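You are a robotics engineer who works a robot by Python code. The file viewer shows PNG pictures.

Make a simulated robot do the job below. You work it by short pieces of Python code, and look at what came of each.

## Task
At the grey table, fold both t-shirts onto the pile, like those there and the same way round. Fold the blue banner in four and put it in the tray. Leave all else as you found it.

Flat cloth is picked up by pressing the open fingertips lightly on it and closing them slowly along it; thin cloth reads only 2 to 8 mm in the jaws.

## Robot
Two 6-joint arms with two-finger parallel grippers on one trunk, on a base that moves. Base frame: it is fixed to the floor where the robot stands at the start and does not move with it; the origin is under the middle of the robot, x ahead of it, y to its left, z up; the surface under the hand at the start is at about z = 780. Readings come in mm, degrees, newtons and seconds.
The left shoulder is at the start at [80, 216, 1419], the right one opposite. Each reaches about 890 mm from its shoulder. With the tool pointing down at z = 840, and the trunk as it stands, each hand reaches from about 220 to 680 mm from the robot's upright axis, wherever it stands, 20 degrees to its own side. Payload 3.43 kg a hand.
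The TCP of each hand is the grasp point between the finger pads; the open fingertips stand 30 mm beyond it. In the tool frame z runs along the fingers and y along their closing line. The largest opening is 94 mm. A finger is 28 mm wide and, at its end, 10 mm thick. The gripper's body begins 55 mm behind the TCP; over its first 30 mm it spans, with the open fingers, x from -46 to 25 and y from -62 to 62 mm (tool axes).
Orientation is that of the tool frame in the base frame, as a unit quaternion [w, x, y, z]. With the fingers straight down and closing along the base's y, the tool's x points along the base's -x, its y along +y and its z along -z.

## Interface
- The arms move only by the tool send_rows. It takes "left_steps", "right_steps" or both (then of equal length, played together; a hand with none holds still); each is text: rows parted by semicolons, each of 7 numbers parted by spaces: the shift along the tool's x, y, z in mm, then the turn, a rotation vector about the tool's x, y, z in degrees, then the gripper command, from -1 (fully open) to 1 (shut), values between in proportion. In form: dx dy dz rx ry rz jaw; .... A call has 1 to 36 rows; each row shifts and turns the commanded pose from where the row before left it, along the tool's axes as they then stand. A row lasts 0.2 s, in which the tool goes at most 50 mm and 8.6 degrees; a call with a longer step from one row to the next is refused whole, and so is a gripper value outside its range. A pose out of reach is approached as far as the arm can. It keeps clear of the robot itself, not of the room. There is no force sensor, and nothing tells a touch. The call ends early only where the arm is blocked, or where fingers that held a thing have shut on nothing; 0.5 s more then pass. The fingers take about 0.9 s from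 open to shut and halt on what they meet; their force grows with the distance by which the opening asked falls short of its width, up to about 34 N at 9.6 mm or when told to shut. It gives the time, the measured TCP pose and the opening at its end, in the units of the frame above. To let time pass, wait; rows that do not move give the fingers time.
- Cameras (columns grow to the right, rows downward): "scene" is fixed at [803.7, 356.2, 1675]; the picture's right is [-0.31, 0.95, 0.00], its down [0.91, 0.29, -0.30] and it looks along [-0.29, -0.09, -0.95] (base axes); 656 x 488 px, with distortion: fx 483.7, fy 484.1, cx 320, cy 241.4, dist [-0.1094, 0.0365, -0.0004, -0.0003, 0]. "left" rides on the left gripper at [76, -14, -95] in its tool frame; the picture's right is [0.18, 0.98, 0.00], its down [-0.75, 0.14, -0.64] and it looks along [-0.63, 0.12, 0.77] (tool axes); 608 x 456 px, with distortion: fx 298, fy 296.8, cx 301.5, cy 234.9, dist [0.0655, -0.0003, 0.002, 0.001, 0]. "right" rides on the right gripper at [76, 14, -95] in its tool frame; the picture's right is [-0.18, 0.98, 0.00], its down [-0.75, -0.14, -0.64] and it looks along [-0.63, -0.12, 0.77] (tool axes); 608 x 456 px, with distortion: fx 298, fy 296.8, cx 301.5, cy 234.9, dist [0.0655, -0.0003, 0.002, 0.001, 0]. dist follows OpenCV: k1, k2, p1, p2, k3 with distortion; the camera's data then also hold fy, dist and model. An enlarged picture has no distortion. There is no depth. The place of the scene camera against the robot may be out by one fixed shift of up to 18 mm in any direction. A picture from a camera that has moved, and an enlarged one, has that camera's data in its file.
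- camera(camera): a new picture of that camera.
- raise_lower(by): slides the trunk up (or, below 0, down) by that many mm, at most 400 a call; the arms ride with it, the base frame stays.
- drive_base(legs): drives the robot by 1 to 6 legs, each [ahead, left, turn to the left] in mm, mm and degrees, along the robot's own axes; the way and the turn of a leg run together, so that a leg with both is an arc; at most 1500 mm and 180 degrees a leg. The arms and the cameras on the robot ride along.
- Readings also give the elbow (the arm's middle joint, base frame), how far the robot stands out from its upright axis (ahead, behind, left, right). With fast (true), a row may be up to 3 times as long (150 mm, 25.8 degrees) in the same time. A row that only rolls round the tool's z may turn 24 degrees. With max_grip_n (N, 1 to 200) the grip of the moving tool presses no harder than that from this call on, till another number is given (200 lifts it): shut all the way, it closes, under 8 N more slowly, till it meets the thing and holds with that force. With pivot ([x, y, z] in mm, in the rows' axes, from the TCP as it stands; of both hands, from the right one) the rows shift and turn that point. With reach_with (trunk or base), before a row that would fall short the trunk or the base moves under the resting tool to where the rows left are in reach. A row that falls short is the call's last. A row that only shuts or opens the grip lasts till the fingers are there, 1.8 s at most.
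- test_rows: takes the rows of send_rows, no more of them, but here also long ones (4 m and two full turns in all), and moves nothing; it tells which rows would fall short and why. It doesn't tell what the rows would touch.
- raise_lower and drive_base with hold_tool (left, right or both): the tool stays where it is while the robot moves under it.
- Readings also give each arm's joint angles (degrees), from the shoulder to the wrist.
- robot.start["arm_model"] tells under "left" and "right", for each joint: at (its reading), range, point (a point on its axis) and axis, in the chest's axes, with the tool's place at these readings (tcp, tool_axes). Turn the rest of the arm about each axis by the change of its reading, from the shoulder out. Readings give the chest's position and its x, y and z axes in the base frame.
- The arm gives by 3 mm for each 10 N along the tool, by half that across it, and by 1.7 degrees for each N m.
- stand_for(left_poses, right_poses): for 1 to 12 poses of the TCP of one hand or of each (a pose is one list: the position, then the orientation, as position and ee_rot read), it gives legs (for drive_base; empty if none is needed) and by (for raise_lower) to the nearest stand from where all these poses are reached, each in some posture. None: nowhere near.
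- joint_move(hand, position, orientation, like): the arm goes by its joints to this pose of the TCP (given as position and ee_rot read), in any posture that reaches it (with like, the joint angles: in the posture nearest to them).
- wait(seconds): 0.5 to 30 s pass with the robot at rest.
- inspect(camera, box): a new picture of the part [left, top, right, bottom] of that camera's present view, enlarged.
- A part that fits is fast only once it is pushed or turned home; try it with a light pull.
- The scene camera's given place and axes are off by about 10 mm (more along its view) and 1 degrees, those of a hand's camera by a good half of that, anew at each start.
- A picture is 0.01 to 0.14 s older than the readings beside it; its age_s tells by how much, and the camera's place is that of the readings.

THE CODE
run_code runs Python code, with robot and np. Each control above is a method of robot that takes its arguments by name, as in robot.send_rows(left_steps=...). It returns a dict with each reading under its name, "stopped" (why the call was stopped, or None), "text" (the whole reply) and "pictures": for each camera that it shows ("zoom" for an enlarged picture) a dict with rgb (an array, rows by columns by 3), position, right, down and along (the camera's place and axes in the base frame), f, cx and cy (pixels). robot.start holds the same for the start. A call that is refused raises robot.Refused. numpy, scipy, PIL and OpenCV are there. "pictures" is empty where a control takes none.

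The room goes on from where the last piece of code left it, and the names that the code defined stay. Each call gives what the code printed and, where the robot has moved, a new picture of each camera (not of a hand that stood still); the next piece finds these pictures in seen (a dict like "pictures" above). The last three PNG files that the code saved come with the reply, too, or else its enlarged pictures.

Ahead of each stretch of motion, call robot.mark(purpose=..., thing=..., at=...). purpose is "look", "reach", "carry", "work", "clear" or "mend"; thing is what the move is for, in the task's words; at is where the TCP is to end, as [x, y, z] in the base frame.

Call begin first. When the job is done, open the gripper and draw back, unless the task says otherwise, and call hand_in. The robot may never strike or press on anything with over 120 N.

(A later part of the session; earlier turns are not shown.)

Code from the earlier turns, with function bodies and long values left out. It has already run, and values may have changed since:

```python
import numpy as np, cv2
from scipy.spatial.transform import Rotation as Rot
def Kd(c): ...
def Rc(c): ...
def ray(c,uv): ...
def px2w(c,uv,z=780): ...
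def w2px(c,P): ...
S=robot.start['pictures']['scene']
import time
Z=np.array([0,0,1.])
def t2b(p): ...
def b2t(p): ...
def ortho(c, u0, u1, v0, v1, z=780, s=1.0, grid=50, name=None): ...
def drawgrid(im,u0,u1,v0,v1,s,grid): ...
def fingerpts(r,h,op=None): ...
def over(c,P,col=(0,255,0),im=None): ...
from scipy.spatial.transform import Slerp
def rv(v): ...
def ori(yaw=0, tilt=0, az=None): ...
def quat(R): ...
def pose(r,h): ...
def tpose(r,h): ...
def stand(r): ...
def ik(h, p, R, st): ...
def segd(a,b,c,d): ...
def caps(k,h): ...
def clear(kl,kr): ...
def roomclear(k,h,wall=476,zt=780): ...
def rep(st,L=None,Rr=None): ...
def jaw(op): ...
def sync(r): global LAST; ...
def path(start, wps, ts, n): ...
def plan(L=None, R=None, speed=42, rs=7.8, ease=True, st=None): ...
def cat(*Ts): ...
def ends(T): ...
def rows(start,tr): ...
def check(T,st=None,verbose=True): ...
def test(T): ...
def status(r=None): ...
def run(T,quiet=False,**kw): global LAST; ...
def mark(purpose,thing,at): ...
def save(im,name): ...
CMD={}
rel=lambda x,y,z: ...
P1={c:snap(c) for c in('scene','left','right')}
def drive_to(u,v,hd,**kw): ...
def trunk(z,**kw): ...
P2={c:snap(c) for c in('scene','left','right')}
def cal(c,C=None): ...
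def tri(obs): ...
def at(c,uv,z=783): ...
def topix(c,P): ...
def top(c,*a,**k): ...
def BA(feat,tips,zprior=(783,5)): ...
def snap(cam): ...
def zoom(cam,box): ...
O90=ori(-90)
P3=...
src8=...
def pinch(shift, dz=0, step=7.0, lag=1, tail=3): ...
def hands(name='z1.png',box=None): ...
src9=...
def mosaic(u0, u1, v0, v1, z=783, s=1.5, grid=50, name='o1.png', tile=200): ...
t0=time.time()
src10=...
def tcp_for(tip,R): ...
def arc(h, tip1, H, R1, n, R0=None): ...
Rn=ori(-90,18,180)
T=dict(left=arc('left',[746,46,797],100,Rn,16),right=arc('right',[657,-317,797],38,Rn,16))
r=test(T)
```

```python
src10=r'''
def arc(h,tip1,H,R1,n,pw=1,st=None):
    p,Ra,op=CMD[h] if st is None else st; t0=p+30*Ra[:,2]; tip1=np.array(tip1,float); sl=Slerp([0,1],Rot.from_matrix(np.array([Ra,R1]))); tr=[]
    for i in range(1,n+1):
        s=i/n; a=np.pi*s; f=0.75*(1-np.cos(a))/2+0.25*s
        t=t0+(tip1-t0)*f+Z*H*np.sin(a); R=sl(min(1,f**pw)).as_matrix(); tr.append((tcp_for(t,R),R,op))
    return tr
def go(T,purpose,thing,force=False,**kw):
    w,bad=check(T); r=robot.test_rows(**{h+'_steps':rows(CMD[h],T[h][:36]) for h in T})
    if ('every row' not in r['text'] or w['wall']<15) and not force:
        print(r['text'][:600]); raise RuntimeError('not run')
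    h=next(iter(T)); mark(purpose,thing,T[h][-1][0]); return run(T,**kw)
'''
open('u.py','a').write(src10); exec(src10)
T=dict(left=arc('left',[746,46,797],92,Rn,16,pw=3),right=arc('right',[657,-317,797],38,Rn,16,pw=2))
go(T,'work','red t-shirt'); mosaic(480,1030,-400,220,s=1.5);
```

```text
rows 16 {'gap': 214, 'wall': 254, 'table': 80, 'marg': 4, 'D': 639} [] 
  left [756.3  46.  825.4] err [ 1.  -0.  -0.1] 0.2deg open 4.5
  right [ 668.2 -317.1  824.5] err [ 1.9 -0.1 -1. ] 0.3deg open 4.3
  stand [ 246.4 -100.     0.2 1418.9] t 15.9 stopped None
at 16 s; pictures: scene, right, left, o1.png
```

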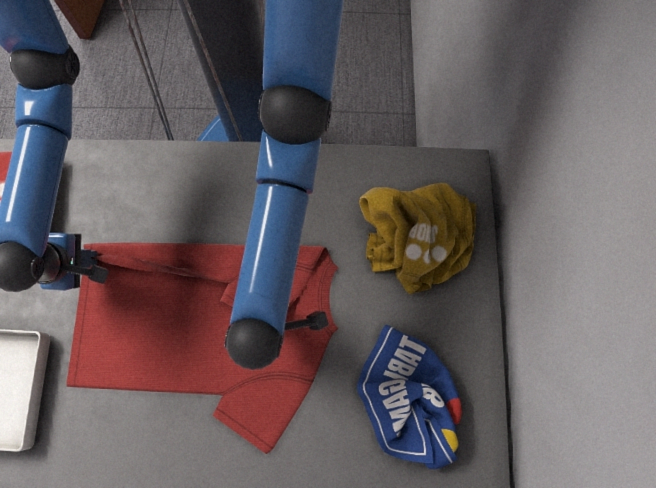

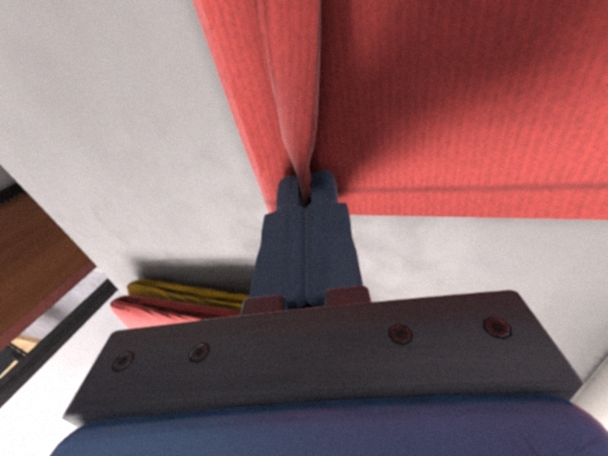

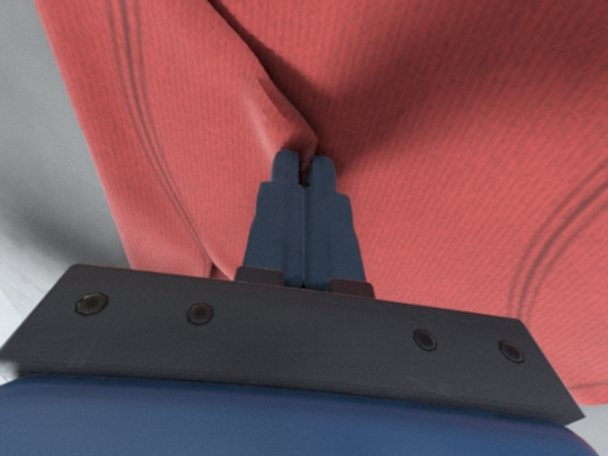

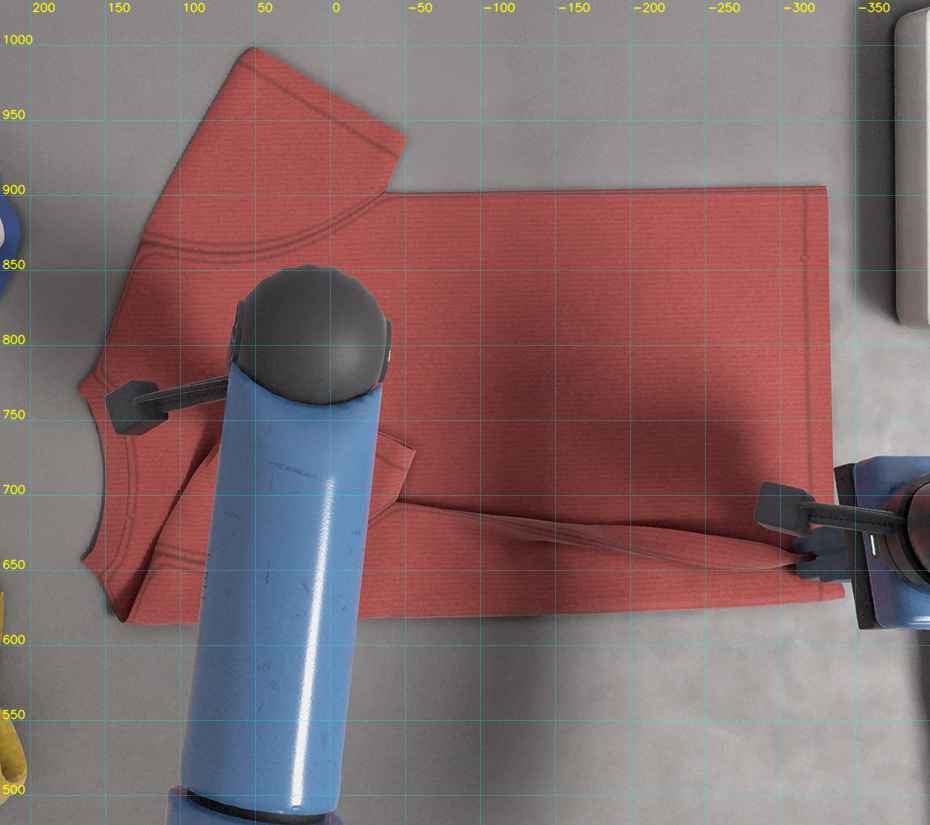

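```python
Rm=ori(-90,8,180)
T=plan(L=[(tcp_for([748,46,791],Rn),Rn,0),(tcp_for([762,46,791],Rm),Rm,24),([806,46,820],O90,30),([822,46,850],O90,40)],
       R=[(tcp_for([657,-317,790],Rn),Rn,0),(tcp_for([671,-317,790],Rm),Rm,24),([716,-317,819],O90,30),([732,-317,850],O90,40)],speed=[6,6,12,20],rs=4)
go(T,'clear','red t-shirt'); mosaic(480,1030,-400,220,s=1.5);
```

```text
rows 9 {'gap': 223, 'wall': 305, 'table': 74, 'marg': 10, 'D': 643} [] 
  left [822.9  46.1 849.2] err [ 0.9  0.1 -0.8] 0.5deg open 39.6
  right [ 733.5 -317.6  848.6] err [ 1.5 -0.6 -1.4] 0.3deg open 39.8
  stand [ 247.1 -100.1    0.2 1418.9] t 18.8 stopped None
at 19 s; pictures: scene, right, left, o1.png
```

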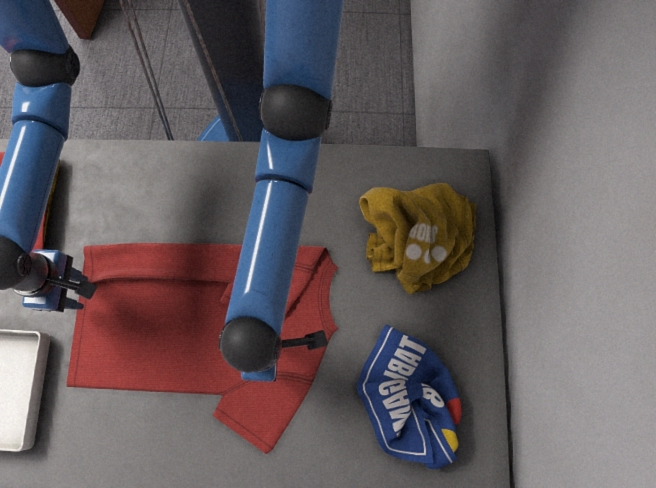

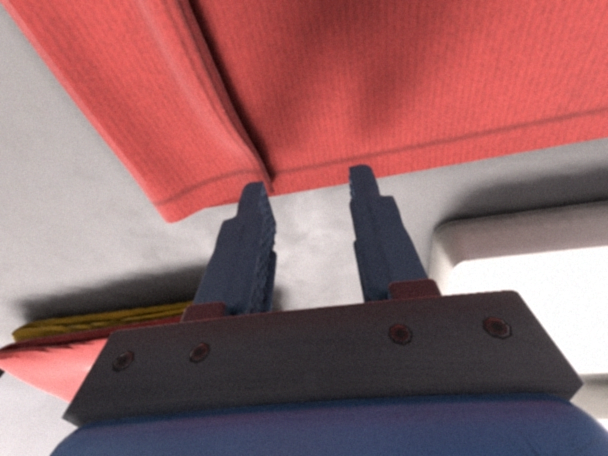

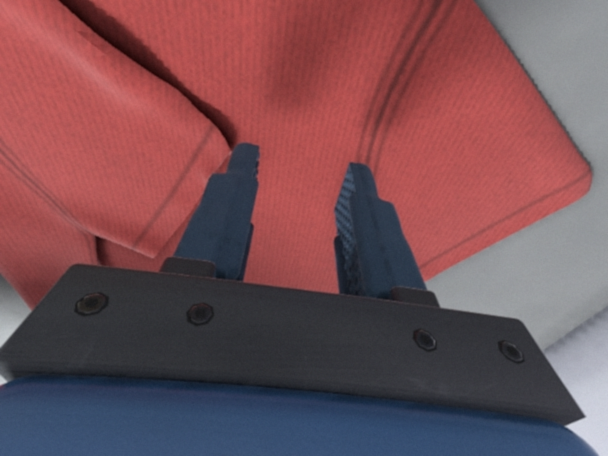

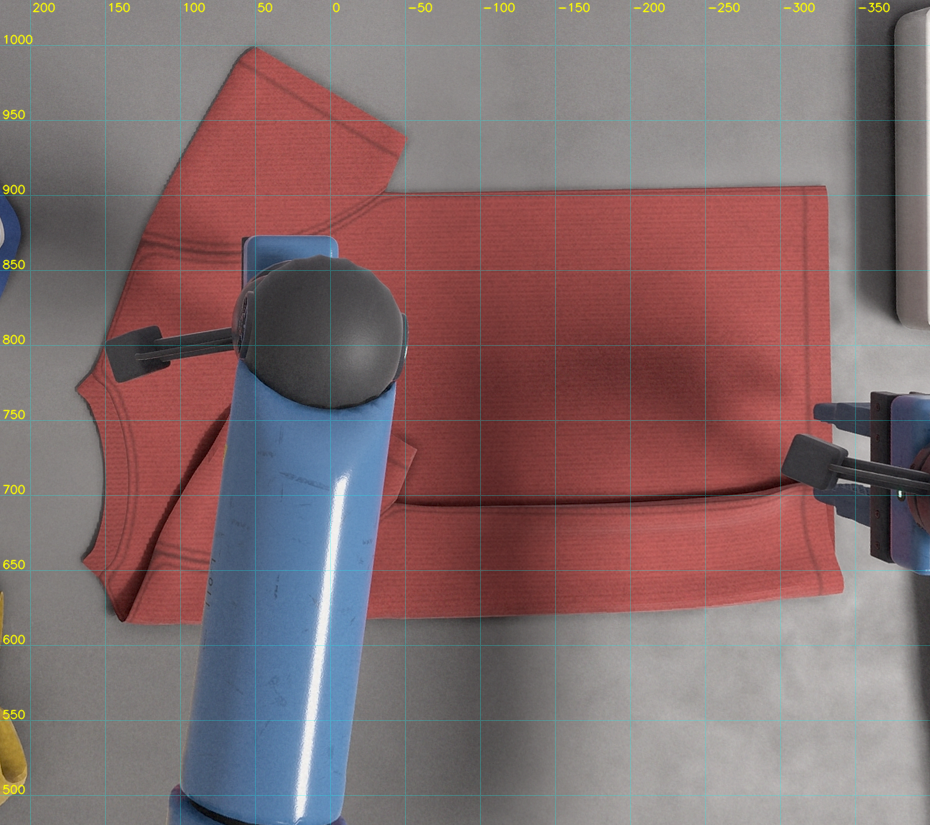

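```python
Sc=cal(S)
for uv in [(294,0),(295,70),(295.5,143),(300,95)]:
    d=ray(Sc,uv)[0]; t=-Sc['position'][1]/d[1]; print(uv,(Sc['position']+t*d).round(0))
z=zoom('scene',[60,0,340,160]); save(z,'z1.png')
save(np.hstack([P3['left']['rgb'],P1['scene']['rgb'][:456]]),'z2.png')
print(LAST['stands out'])
```

```text
(294, 0) [-99.  -0. 662.]
(295, 70) [-72.   0. 389.]
(295.5, 143) [-24.   0. -18.]
(300, 95) [-101.    0.  206.]
[630.0, 400.0, 340.0, 340.0]
at 19 s; pictures: z1.png, z2.png
```

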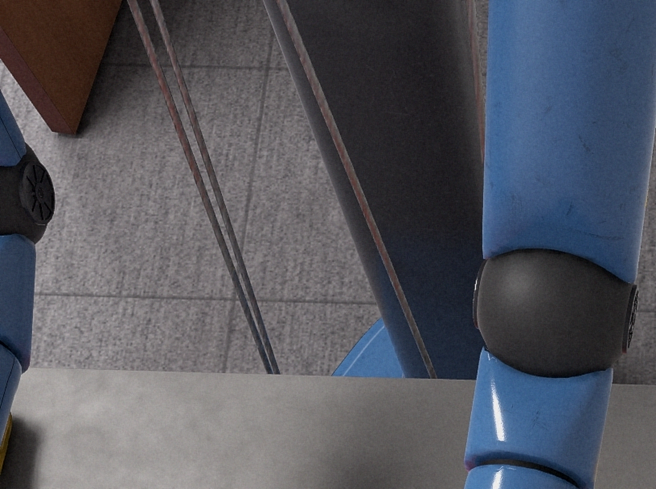

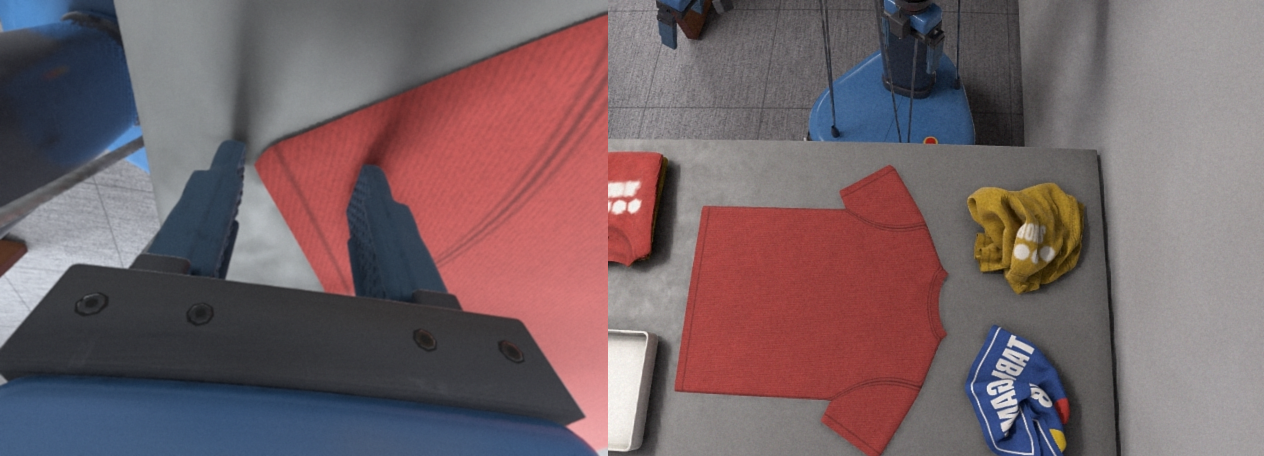

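```python
def torobot(r):
    return np.array(r['chest position'])*[1,1,0],np.array(r['chest axes'])
def plane(c,a,b):
    cc=cal(c); o,Ax=torobot(c['r']); n=np.cross(ray(cc,a)[0],ray(cc,b)[0]); n/=np.linalg.norm(n); n=Ax@n; p=Ax@(cc['position']-o); return n,n@p
pl=[plane(S,(275,0),(290,143)),plane(z,(281,0),(434,378)),plane(P3['left'],(0,220),(143,143))]
for zz in(200,400,600,750,780,1000,1200):
    out=[]
    for ids in((0,1),(0,2),(1,2)):
        M=np.array([pl[i][0][:2] for i in ids]); b=np.array([pl[i][1]-pl[i][0][2]*zz for i in ids]); out.append(np.linalg.solve(M,b).round(0).tolist())
    print(zz,out)
```

```text
200 [[2079.0, 967.0], [223.0, 93.0], [283.0, 139.0]]
400 [[1145.0, 529.0], [102.0, 38.0], [135.0, 63.0]]
600 [[211.0, 90.0], [-19.0, -18.0], [-12.0, -13.0]]
750 [[-489.0, -239.0], [-110.0, -60.0], [-122.0, -70.0]]
780 [[-629.0, -304.0], [-128.0, -69.0], [-144.0, -81.0]]
1000 [[-1656.0, -787.0], [-261.0, -130.0], [-306.0, -165.0]]
1200 [[-2590.0, -1225.0], [-382.0, -186.0], [-454.0, -241.0]]
at 19 s; pictures: none, as the robot has not moved
```

```python
P1['scene']['r']=robot.start
for zz in(200,280):
    print(zz,[px2w(cal(P1['scene']),uv,zz).round(0).tolist() for uv in[(228,132),(349,86),(322,141),(300,96),(277,85),(327,85)]])
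a=cv2.resize(P1['scene']['rgb'][0:160,180:400],None,fx=4,fy=4,interpolation=cv2.INTER_CUBIC)
save((255*(a/255.)**0.6).astype(np.uint8),'z1.png')
a=cv2.resize(P2['scene']['rgb'][0:160,100:320],None,fx=4,fy=4,interpolation=cv2.INTER_CUBIC)
save((255*(a/255.)**0.6).astype(np.uint8),'z2.png')
a=cv2.resize(P3['left']['rgb'][0:300,0:220],None,fx=3,fy=3,interpolation=cv2.INTER_CUBIC)
save((255*(a/255.)**0.6).astype(np.uint8),'z3.png')
```

```text
200 [[114.0, -189.0, 200.0], [-196.0, 152.0, 200.0], [44.0, 131.0, 200.0], [-100.0, -0.0, 200.0], [-117.0, -94.0, 200.0], [-175.0, 76.0, 200.0]]
280 [[151.0, -159.0, 280.0], [-143.0, 164.0, 280.0], [84.0, 143.0, 280.0], [-52.0, 20.0, 280.0], [-68.0, -69.0, 280.0], [-123.0, 92.0, 280.0]]
at 19 s; pictures: z1.png, z2.png, z3.png
```

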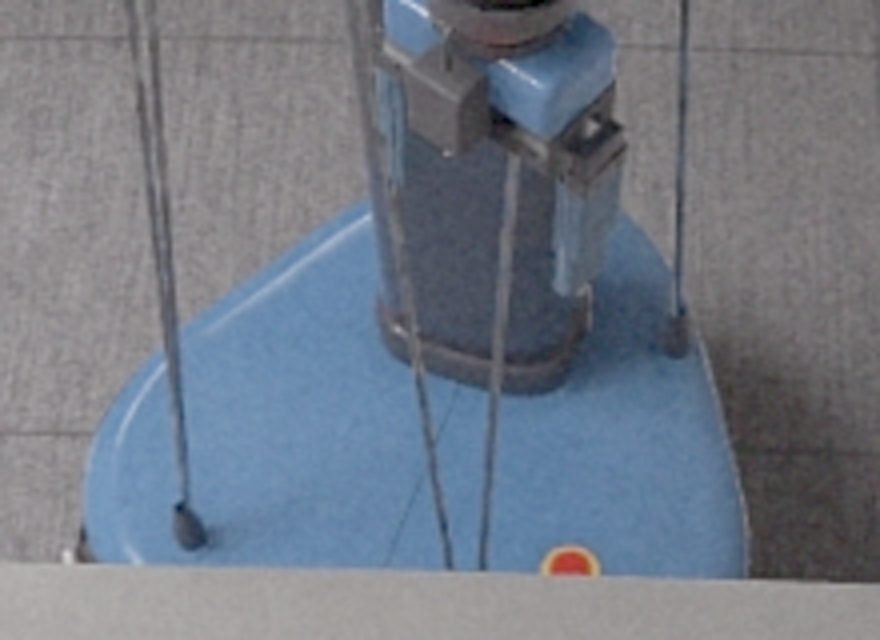

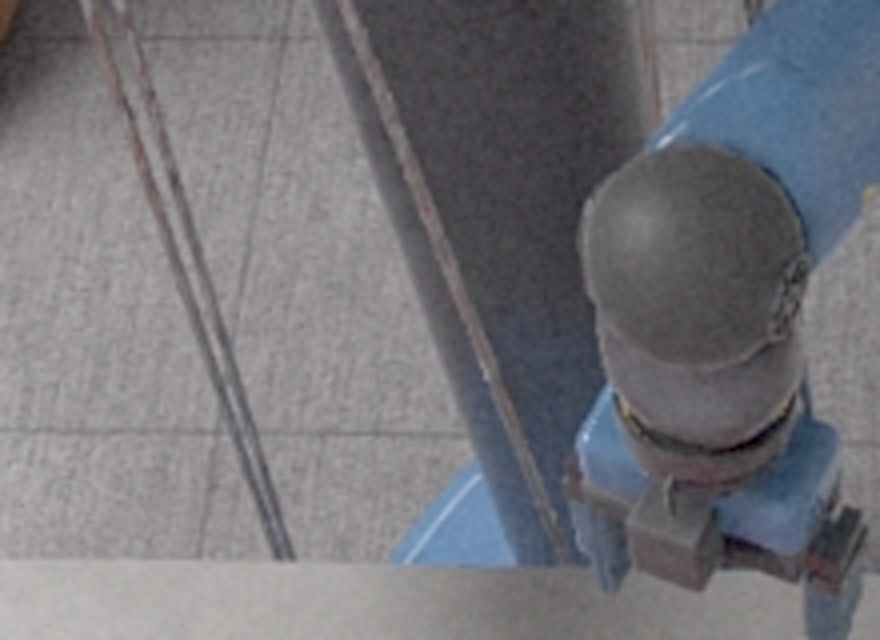

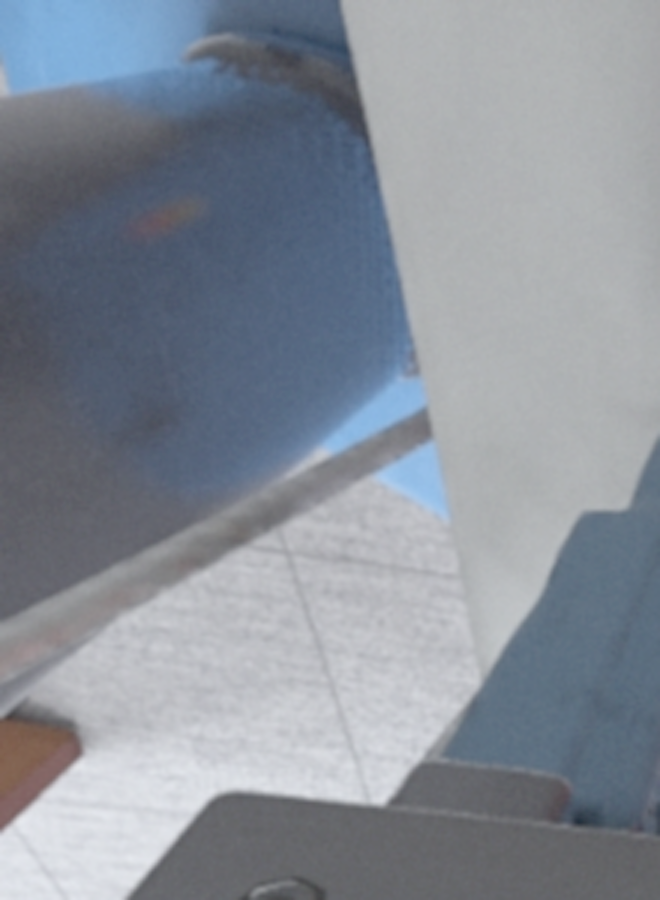

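```python
f1=lambda x,y:(180+x/4,y/4); f2=lambda x,y:(100+x/4,y/4)
prs=[(plane(P1['scene'],f1(130,0),f1(180,500)),plane(P2['scene'],f2(85,0),f2(278,558))),(plane(P1['scene'],f1(152,0),f1(184,500)),plane(P2['scene'],f2(118,0),f2(290,558)))]
for zz in(200,400,600,750,1000,1200):
    print(zz,[np.linalg.solve(np.array([p[0][:2] for p in pr]),np.array([p[1]-p[0][2]*zz for p in pr])).round(0).tolist() for pr in prs])
for st in ([300,-100,0,1290],[285,-100,0,1260],[247,-100,0,1290]):
    print(st)
    rep(st,([978,51,810],O90),([885,-315,810],O90))
    rep(st,([812,51,900],ori(-90,10,0)),([822,-315,850],ori(-90,10,0)))
    rep(st,([660,51,825],ori(-90,25,0)),([770,-315,825],ori(-90,25,0)))
```

```text
200 [[263.0, -120.0], [226.0, -141.0]]
400 [[185.0, -132.0], [128.0, -156.0]]
600 [[107.0, -144.0], [31.0, -171.0]]
750 [[49.0, -153.0], [-42.0, -183.0]]
1000 [[-49.0, -168.0], [-164.0, -201.0]]
1200 [[-126.0, -180.0], [-262.0, -216.0]]
[300, -100, 0, 1290]
 l: ok D662 J[ -6  46  42   0 -88 -84] Ez1064 room[305  83] r: ok D575 J[   0   25   78    0 -103  -90] Ez978 room[693  83] gap 228
 l: NO D444 J[  -9   14  112   -2 -116  -82] Ez947 room[305 112] r: ok D471 J[   0   11  106    0 -107  -90] Ez942 room[693 107] gap 218
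 l: ok D346 J[-18 -23 132  -8 -85 -73] Ez942 room[271  71] r: ok D413 J[  0  -7 119   0 -87 -90] Ez926 room[693  71] gap 241
[285, -100, 0, 1260]
 l: ok D664 J[ -6  49  41   0 -90 -84] Ez1052 room[305  83] r: ok D575 J[   0   28   78    0 -107  -90] Ez959 room[693  83] gap 228
 l: NO D446 J[  -9   18  111   -2 -120  -82] Ez927 room[305  92] r: ok D470 J[   0   15  106    0 -111  -90] Ez920 room[693  85] gap 218
 l: ok D331 J[-17 -19 135  -7 -92 -75] Ez905 room[281  71] r: ok D405 J[  0  -3 120   0 -93 -90] Ez896 room[693  62] gap 241
[247, -100, 0, 1290]
 l: NO D710 J[ -6  61  13   0 -74 -84] Ez1147 room[305  83] r: ok D622 J[  0  35  62   0 -97 -90] Ez1015 room[693  83] gap 228
 l: ok D492 J[  -8   21  101   -2 -112  -83] Ez965 room[305 130] r: ok D518 J[   0   19   94    0 -103  -90] Ez960 room[693 114] gap 218
 l: ok D378 J[-15 -14 126  -6 -87 -76] Ez930 room[292  71] r: ok D453 J[  0   2 110   0 -86 -90] Ez929 room[693  71] gap 241
at 19 s; pictures: none, as the robot has not moved
```

```python
dU=50; dZ=135
T=plan(L=[([978-dU,51,826+dZ],O90,52)],R=[([885-dU,-314,826+dZ],O90,46)],speed=36)
go(T,'reach','red t-shirt')
mark('reach','red t-shirt',[978,51,826])
st=stand(LAST); drive_to(st[0]+dU,st[1],0)
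trunk(1418.9-dZ)
P4={c:snap(c) for c in('scene','left','right')}
a=top(P4['left'],900,1060,-40,120,z=782,s=3,grid=20); b=top(P4['right'],810,970,-400,-240,z=782,s=3,grid=20); save(np.hstack([a,b]),'o1.png')
mosaic(560,1030,-400,220,s=1.5,name='o2.png');
```

```text
rows 5 {'gap': 225, 'wall': 305, 'table': 145, 'marg': 8, 'D': 656} [] 
  left [928.8  50.5 960.5] err [ 0.8 -0.5 -0.5] 0.5deg open 51.6
  right [ 836.  -314.4  959.5] err [ 1.  -0.4 -1.5] 0.4deg open 46.8
  stand [ 247.  -100.     0.2 1418.9] t 20.7 stopped None
  left [978.7  49.1 959.6] err [0. 0. 0.] 0.0deg open 51.6
  right [ 885.3 -315.6  958.7] err [0. 0. 0.] 0.0deg open 46.8
  stand [ 297.1 -100.     0.  1418.8] t 22.4 stopped None
  left [977.1  49.2 826.1] err [0. 0. 0.] 0.0deg open 51.6
  right [ 884.  -315.7  825.3] err [0. 0. 0.] 0.0deg open 46.8
  stand [ 295.   -99.9    0.  1284.5] t 24.7 stopped None
at 25 s; pictures: scene, right, left, o1.png, o2.png
```

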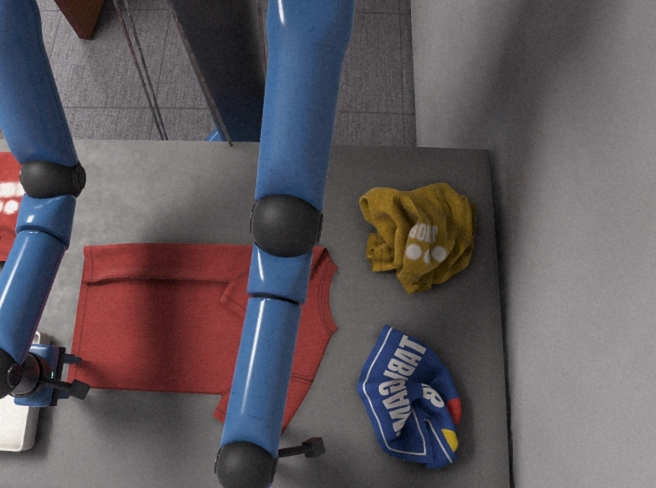

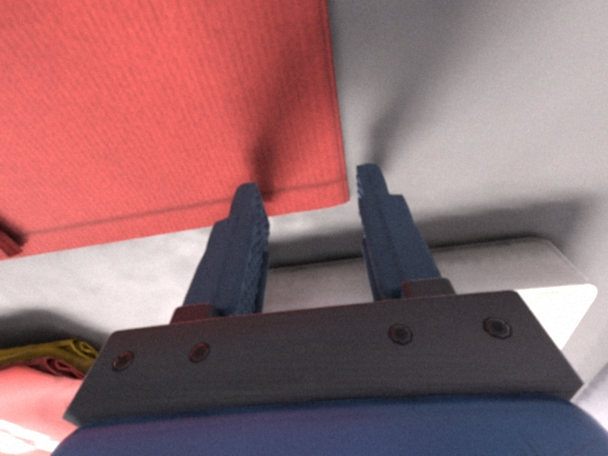

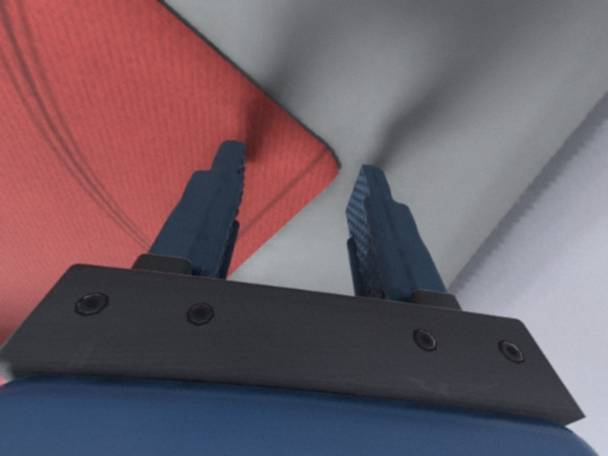

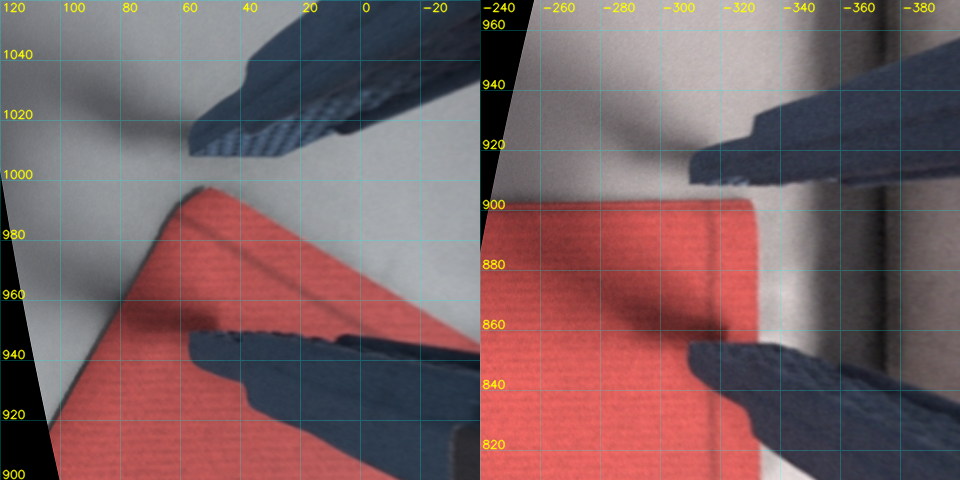

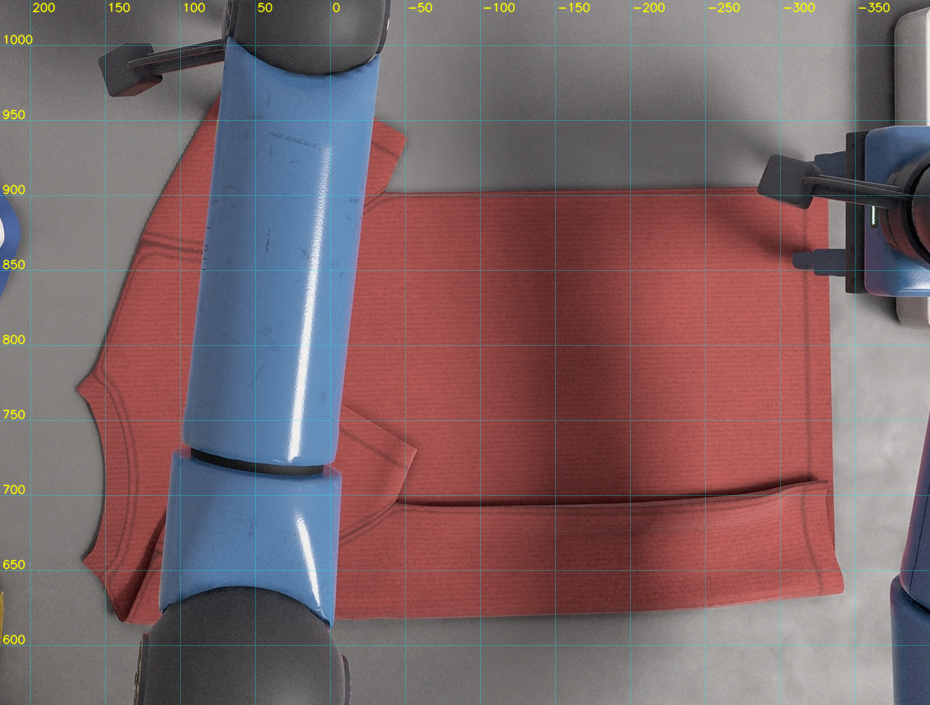

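```python
z=zoom('scene',[150,90,270,180]); save((255*(z['rgb']/255.)**0.6).astype(np.uint8),'z1.png'); print(LAST['text'])
top(P4['left'],800,1300,-500,150,z=780,s=1.3,name='o1.png');
```

```text
clock: 24.7
left_position: [925.1, 318.2, 826.1]
left_ee_rot: [-0.003, 0.603, 0.798, -0.001]
left_opening: 51.6
left_joint angles: [-6.4, 46.6, 0.0, 44.4, -0.2, -91.3, -83.9]
left_elbow: [613.0, 264.0, 1063.0]
right_position: [936.9, -58.2, 825.3]
right_ee_rot: [0.001, 0.603, 0.798, -0.002]
right_opening: 46.8
right_joint angles: [0.0, 26.4, 0.0, 80.0, -0.2, -106.5, 90.3]
right_elbow: [634.0, -145.0, 976.0]
trunk travel left (down, up): [-616.0, 224.0]
robot x, y, heading: [313.4, -12.2, 16.2]
stands out: [730.0, 380.0, 340.0, 340.0]
chest position: [311.1, -14.2, 1284.5]
chest axes: [[0.9606, 0.278, 0.0001], [-0.278, 0.9606, 0.0], [-0.0001, 0.0, 1.0]]
at 25 s; pictures: z1.png, o1.png
```

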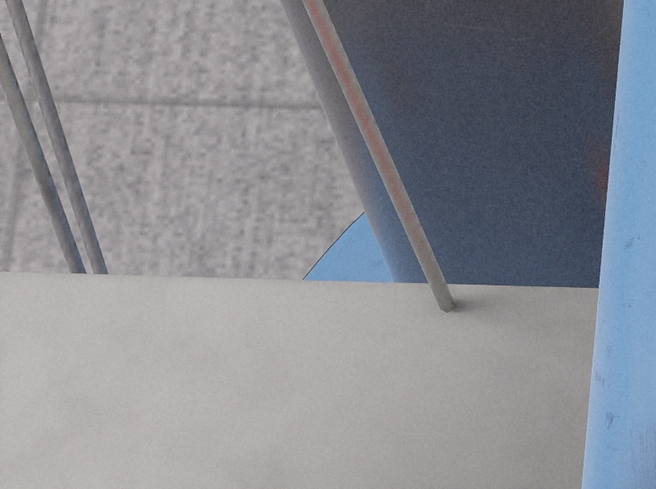

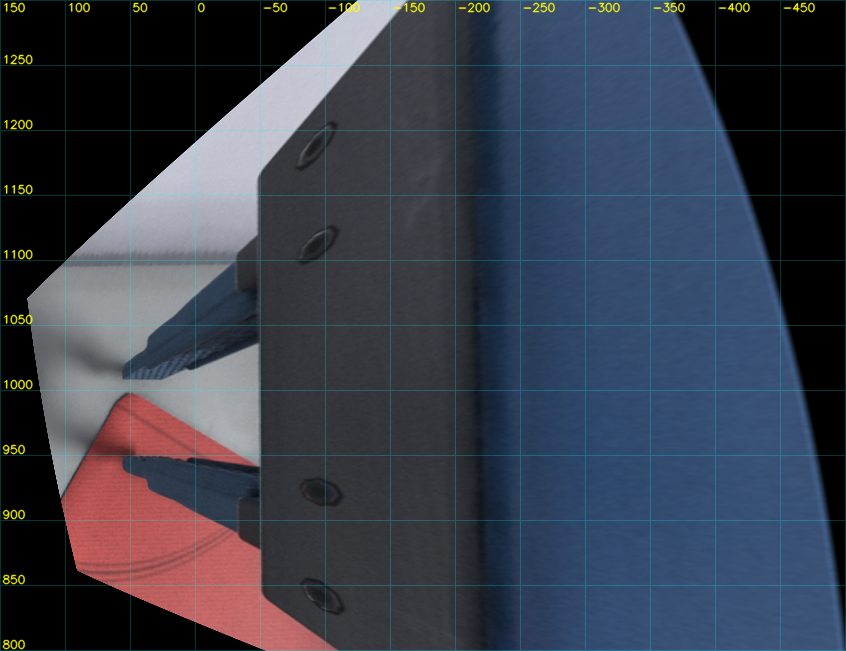

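```python
print(at(z,(448,310),780),at(z,(440,284),780))
mark('mend','grey table',CMD['left'][0])
st=stand(LAST); drive_to(st[0]-18,st[1],0,hold_tool='both')
z=zoom('scene',[150,90,270,180]); save((255*(z['rgb']/255.)**0.6).astype(np.uint8),'z1.png')
```

```text
[405.3 -66.7 780. ] [394.1 -71.  780. ]
  left [978.2  49.5 824.7] err [0. 0. 0.] 0.0deg open 51.6
  right [ 885.5 -315.3  823.7] err [0. 0. 0.] 0.0deg open 46.8
  stand [ 279.  -100.     0.  1284.5] t 25.9 stopped None
at 26 s; pictures: scene, z1.png
```

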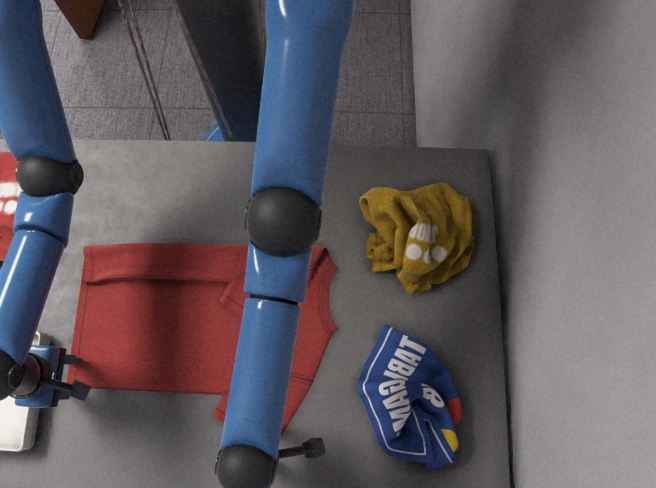

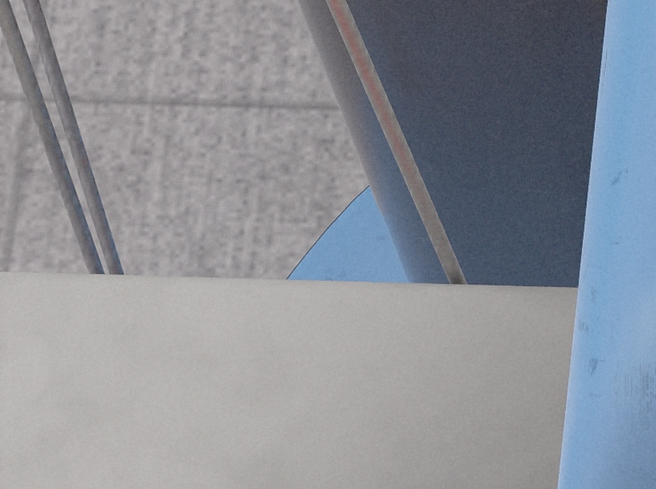

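```python
T=plan(L=[([976,51,810],O90,48)],R=[([885,-316,810],O90,42)],speed=5)
go(T,'reach','red t-shirt')
mark('work','red t-shirt',[954,51,810])
r=run(pinch(dict(left=[-22,0,0],right=[-19,0,0]),lag=0)); hands(); mosaic(560,1030,-400,220,s=1.5,name='o2.png');
```

```text
rows 3 {'gap': 227, 'wall': 305, 'table': 83, 'marg': 11, 'D': 677} [] 
  left [975.1  50.9 812.3] err [-0.9 -0.1  2.3] 0.3deg open 48.5
  right [ 884.2 -315.5  812.5] err [-0.8  0.5  2.5] 0.3deg open 41.9
  stand [ 277.   -99.9    0.  1284.6] t 27.1 stopped None
  left [953.4  51.2 812.4] err [-0.6  0.2  2.4] 0.5deg open 4.5
  right [ 865.9 -315.7  812.7] err [-0.1  0.3  2.7] 0.6deg open 3.9
  stand [ 276.9  -99.8    0.  1284.5] t 29.2 stopped None
at 29 s; pictures: scene, right, left, z1.png, o2.png
```

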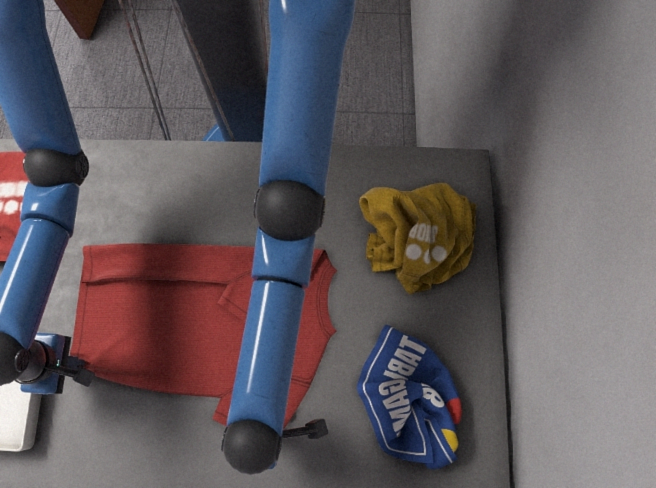

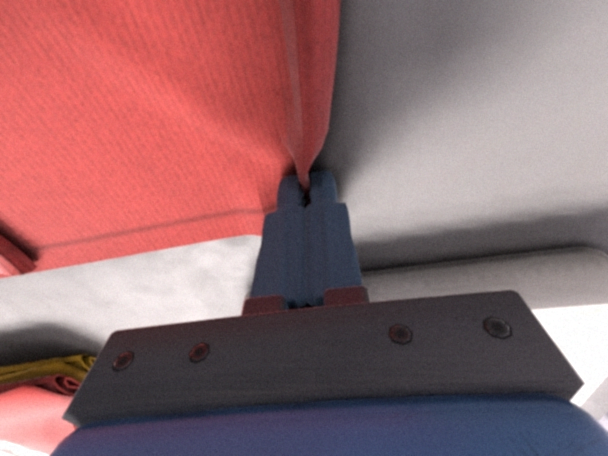

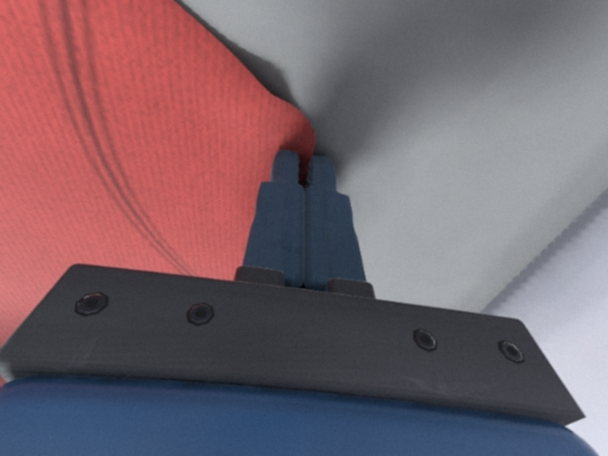

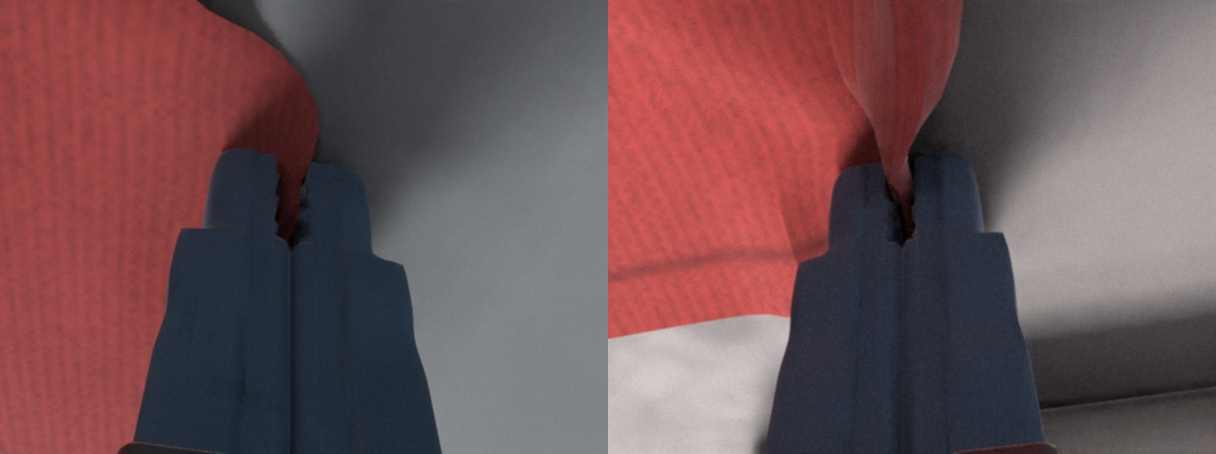

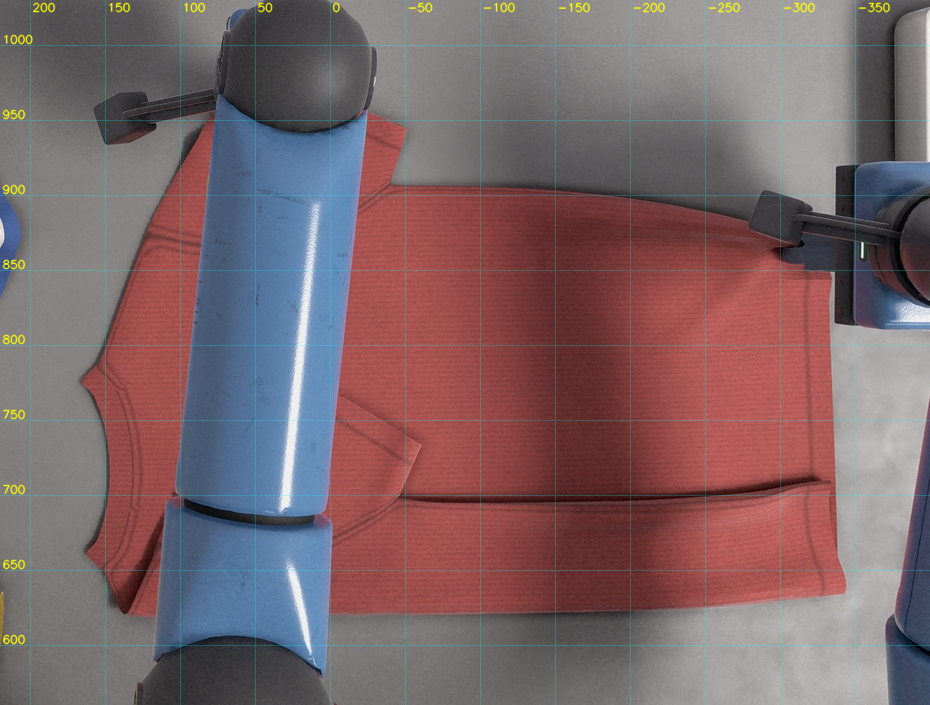

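```python
Rf=ori(-90,20,0)
T=dict(left=arc('left',[671,48,798],92,Rf,16,pw=0.7),right=arc('right',[798,-317,795],38,Rf,16,pw=1))
go(T,'work','red t-shirt'); mosaic(560,1030,-400,220,s=1.5);
```

```text
rows 16 {'gap': 218, 'wall': 288, 'table': 76, 'marg': 0, 'D': 640} [(7, 'left', [-9, 16, 111, -2, -115, -82], 447), (8, 'left', [-10, 12, 117, -3, -115, -81], 419)] 
  left [661.1  47.9 827.7] err [ 0.4 -0.1  1.5] 0.3deg open 3.2
  right [ 788.2 -316.9  824.6] err [0.5 0.1 1.4] 0.3deg open 3.8
  stand [ 277.6 -100.     0.  1284.5] t 33.6 stopped None
at 35 s; pictures: scene, right, left, o1.png
```

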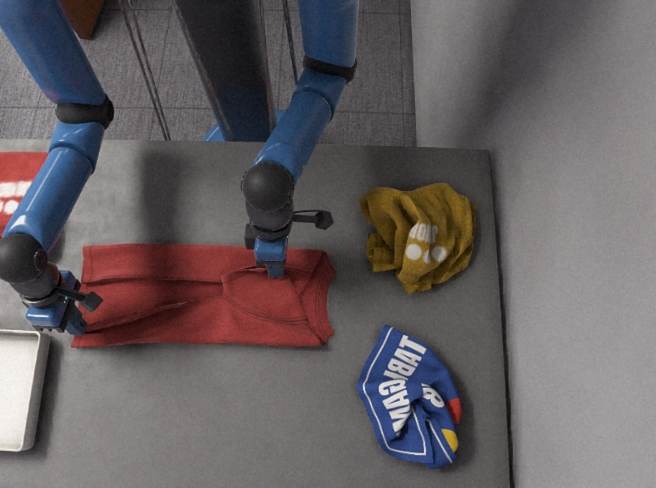

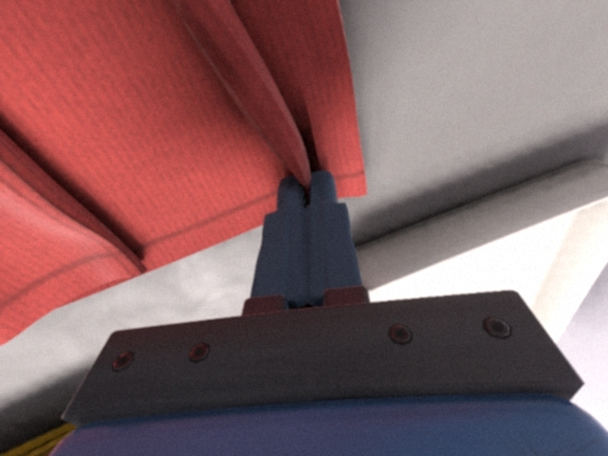

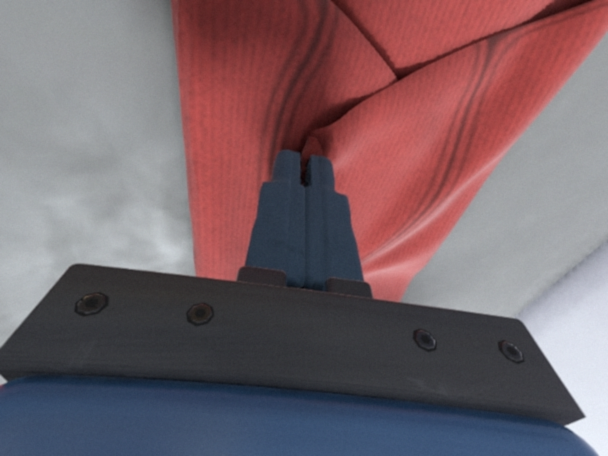

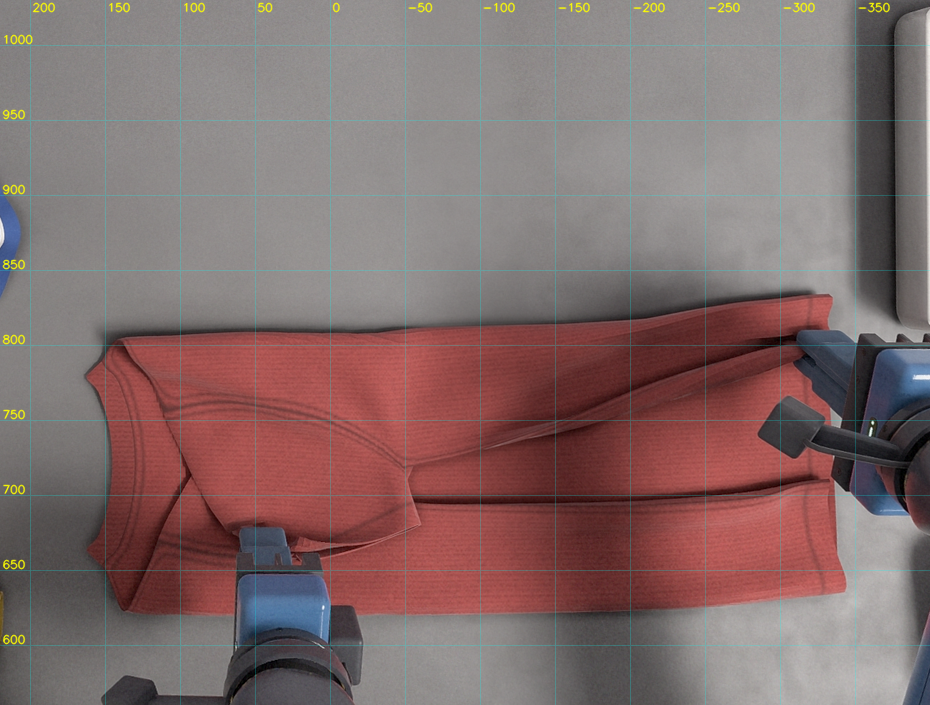

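```python
Rm=ori(-90,9,0)
T=plan(L=[(tcp_for([679,48,794],Rf),Rf,0),(tcp_for([666,48,794],Rm),Rm,24),(tcp_for([626,48,793],Rm),Rm,26),(tcp_for([612,52,830],Rf),Rf,40)],
       R=[(tcp_for([785,-317,791],Rf),Rf,0),(tcp_for([772,-317,791],Rm),Rm,24),(tcp_for([730,-317,790],Rm),Rm,26),(tcp_for([716,-312,830],Rf),Rf,40)],speed=[6,6,12,20],rs=5)
go(T,'clear','red t-shirt'); mosaic(560,930,-400,220,s=1.8);
```

```text
rows 11 {'gap': 238, 'wall': 266, 'table': 72, 'marg': 6, 'D': 459} [] 
  left [602.7  52.2 859.4] err [1.  0.2 1.2] 0.1deg open 39.6
  right [ 706.8 -312.   859.1] err [ 1.  -0.   0.9] 0.5deg open 39.6
  stand [ 278.4 -100.1    0.  1284.5] t 38.6 stopped None
at 39 s; pictures: scene, right, left, o1.png
```

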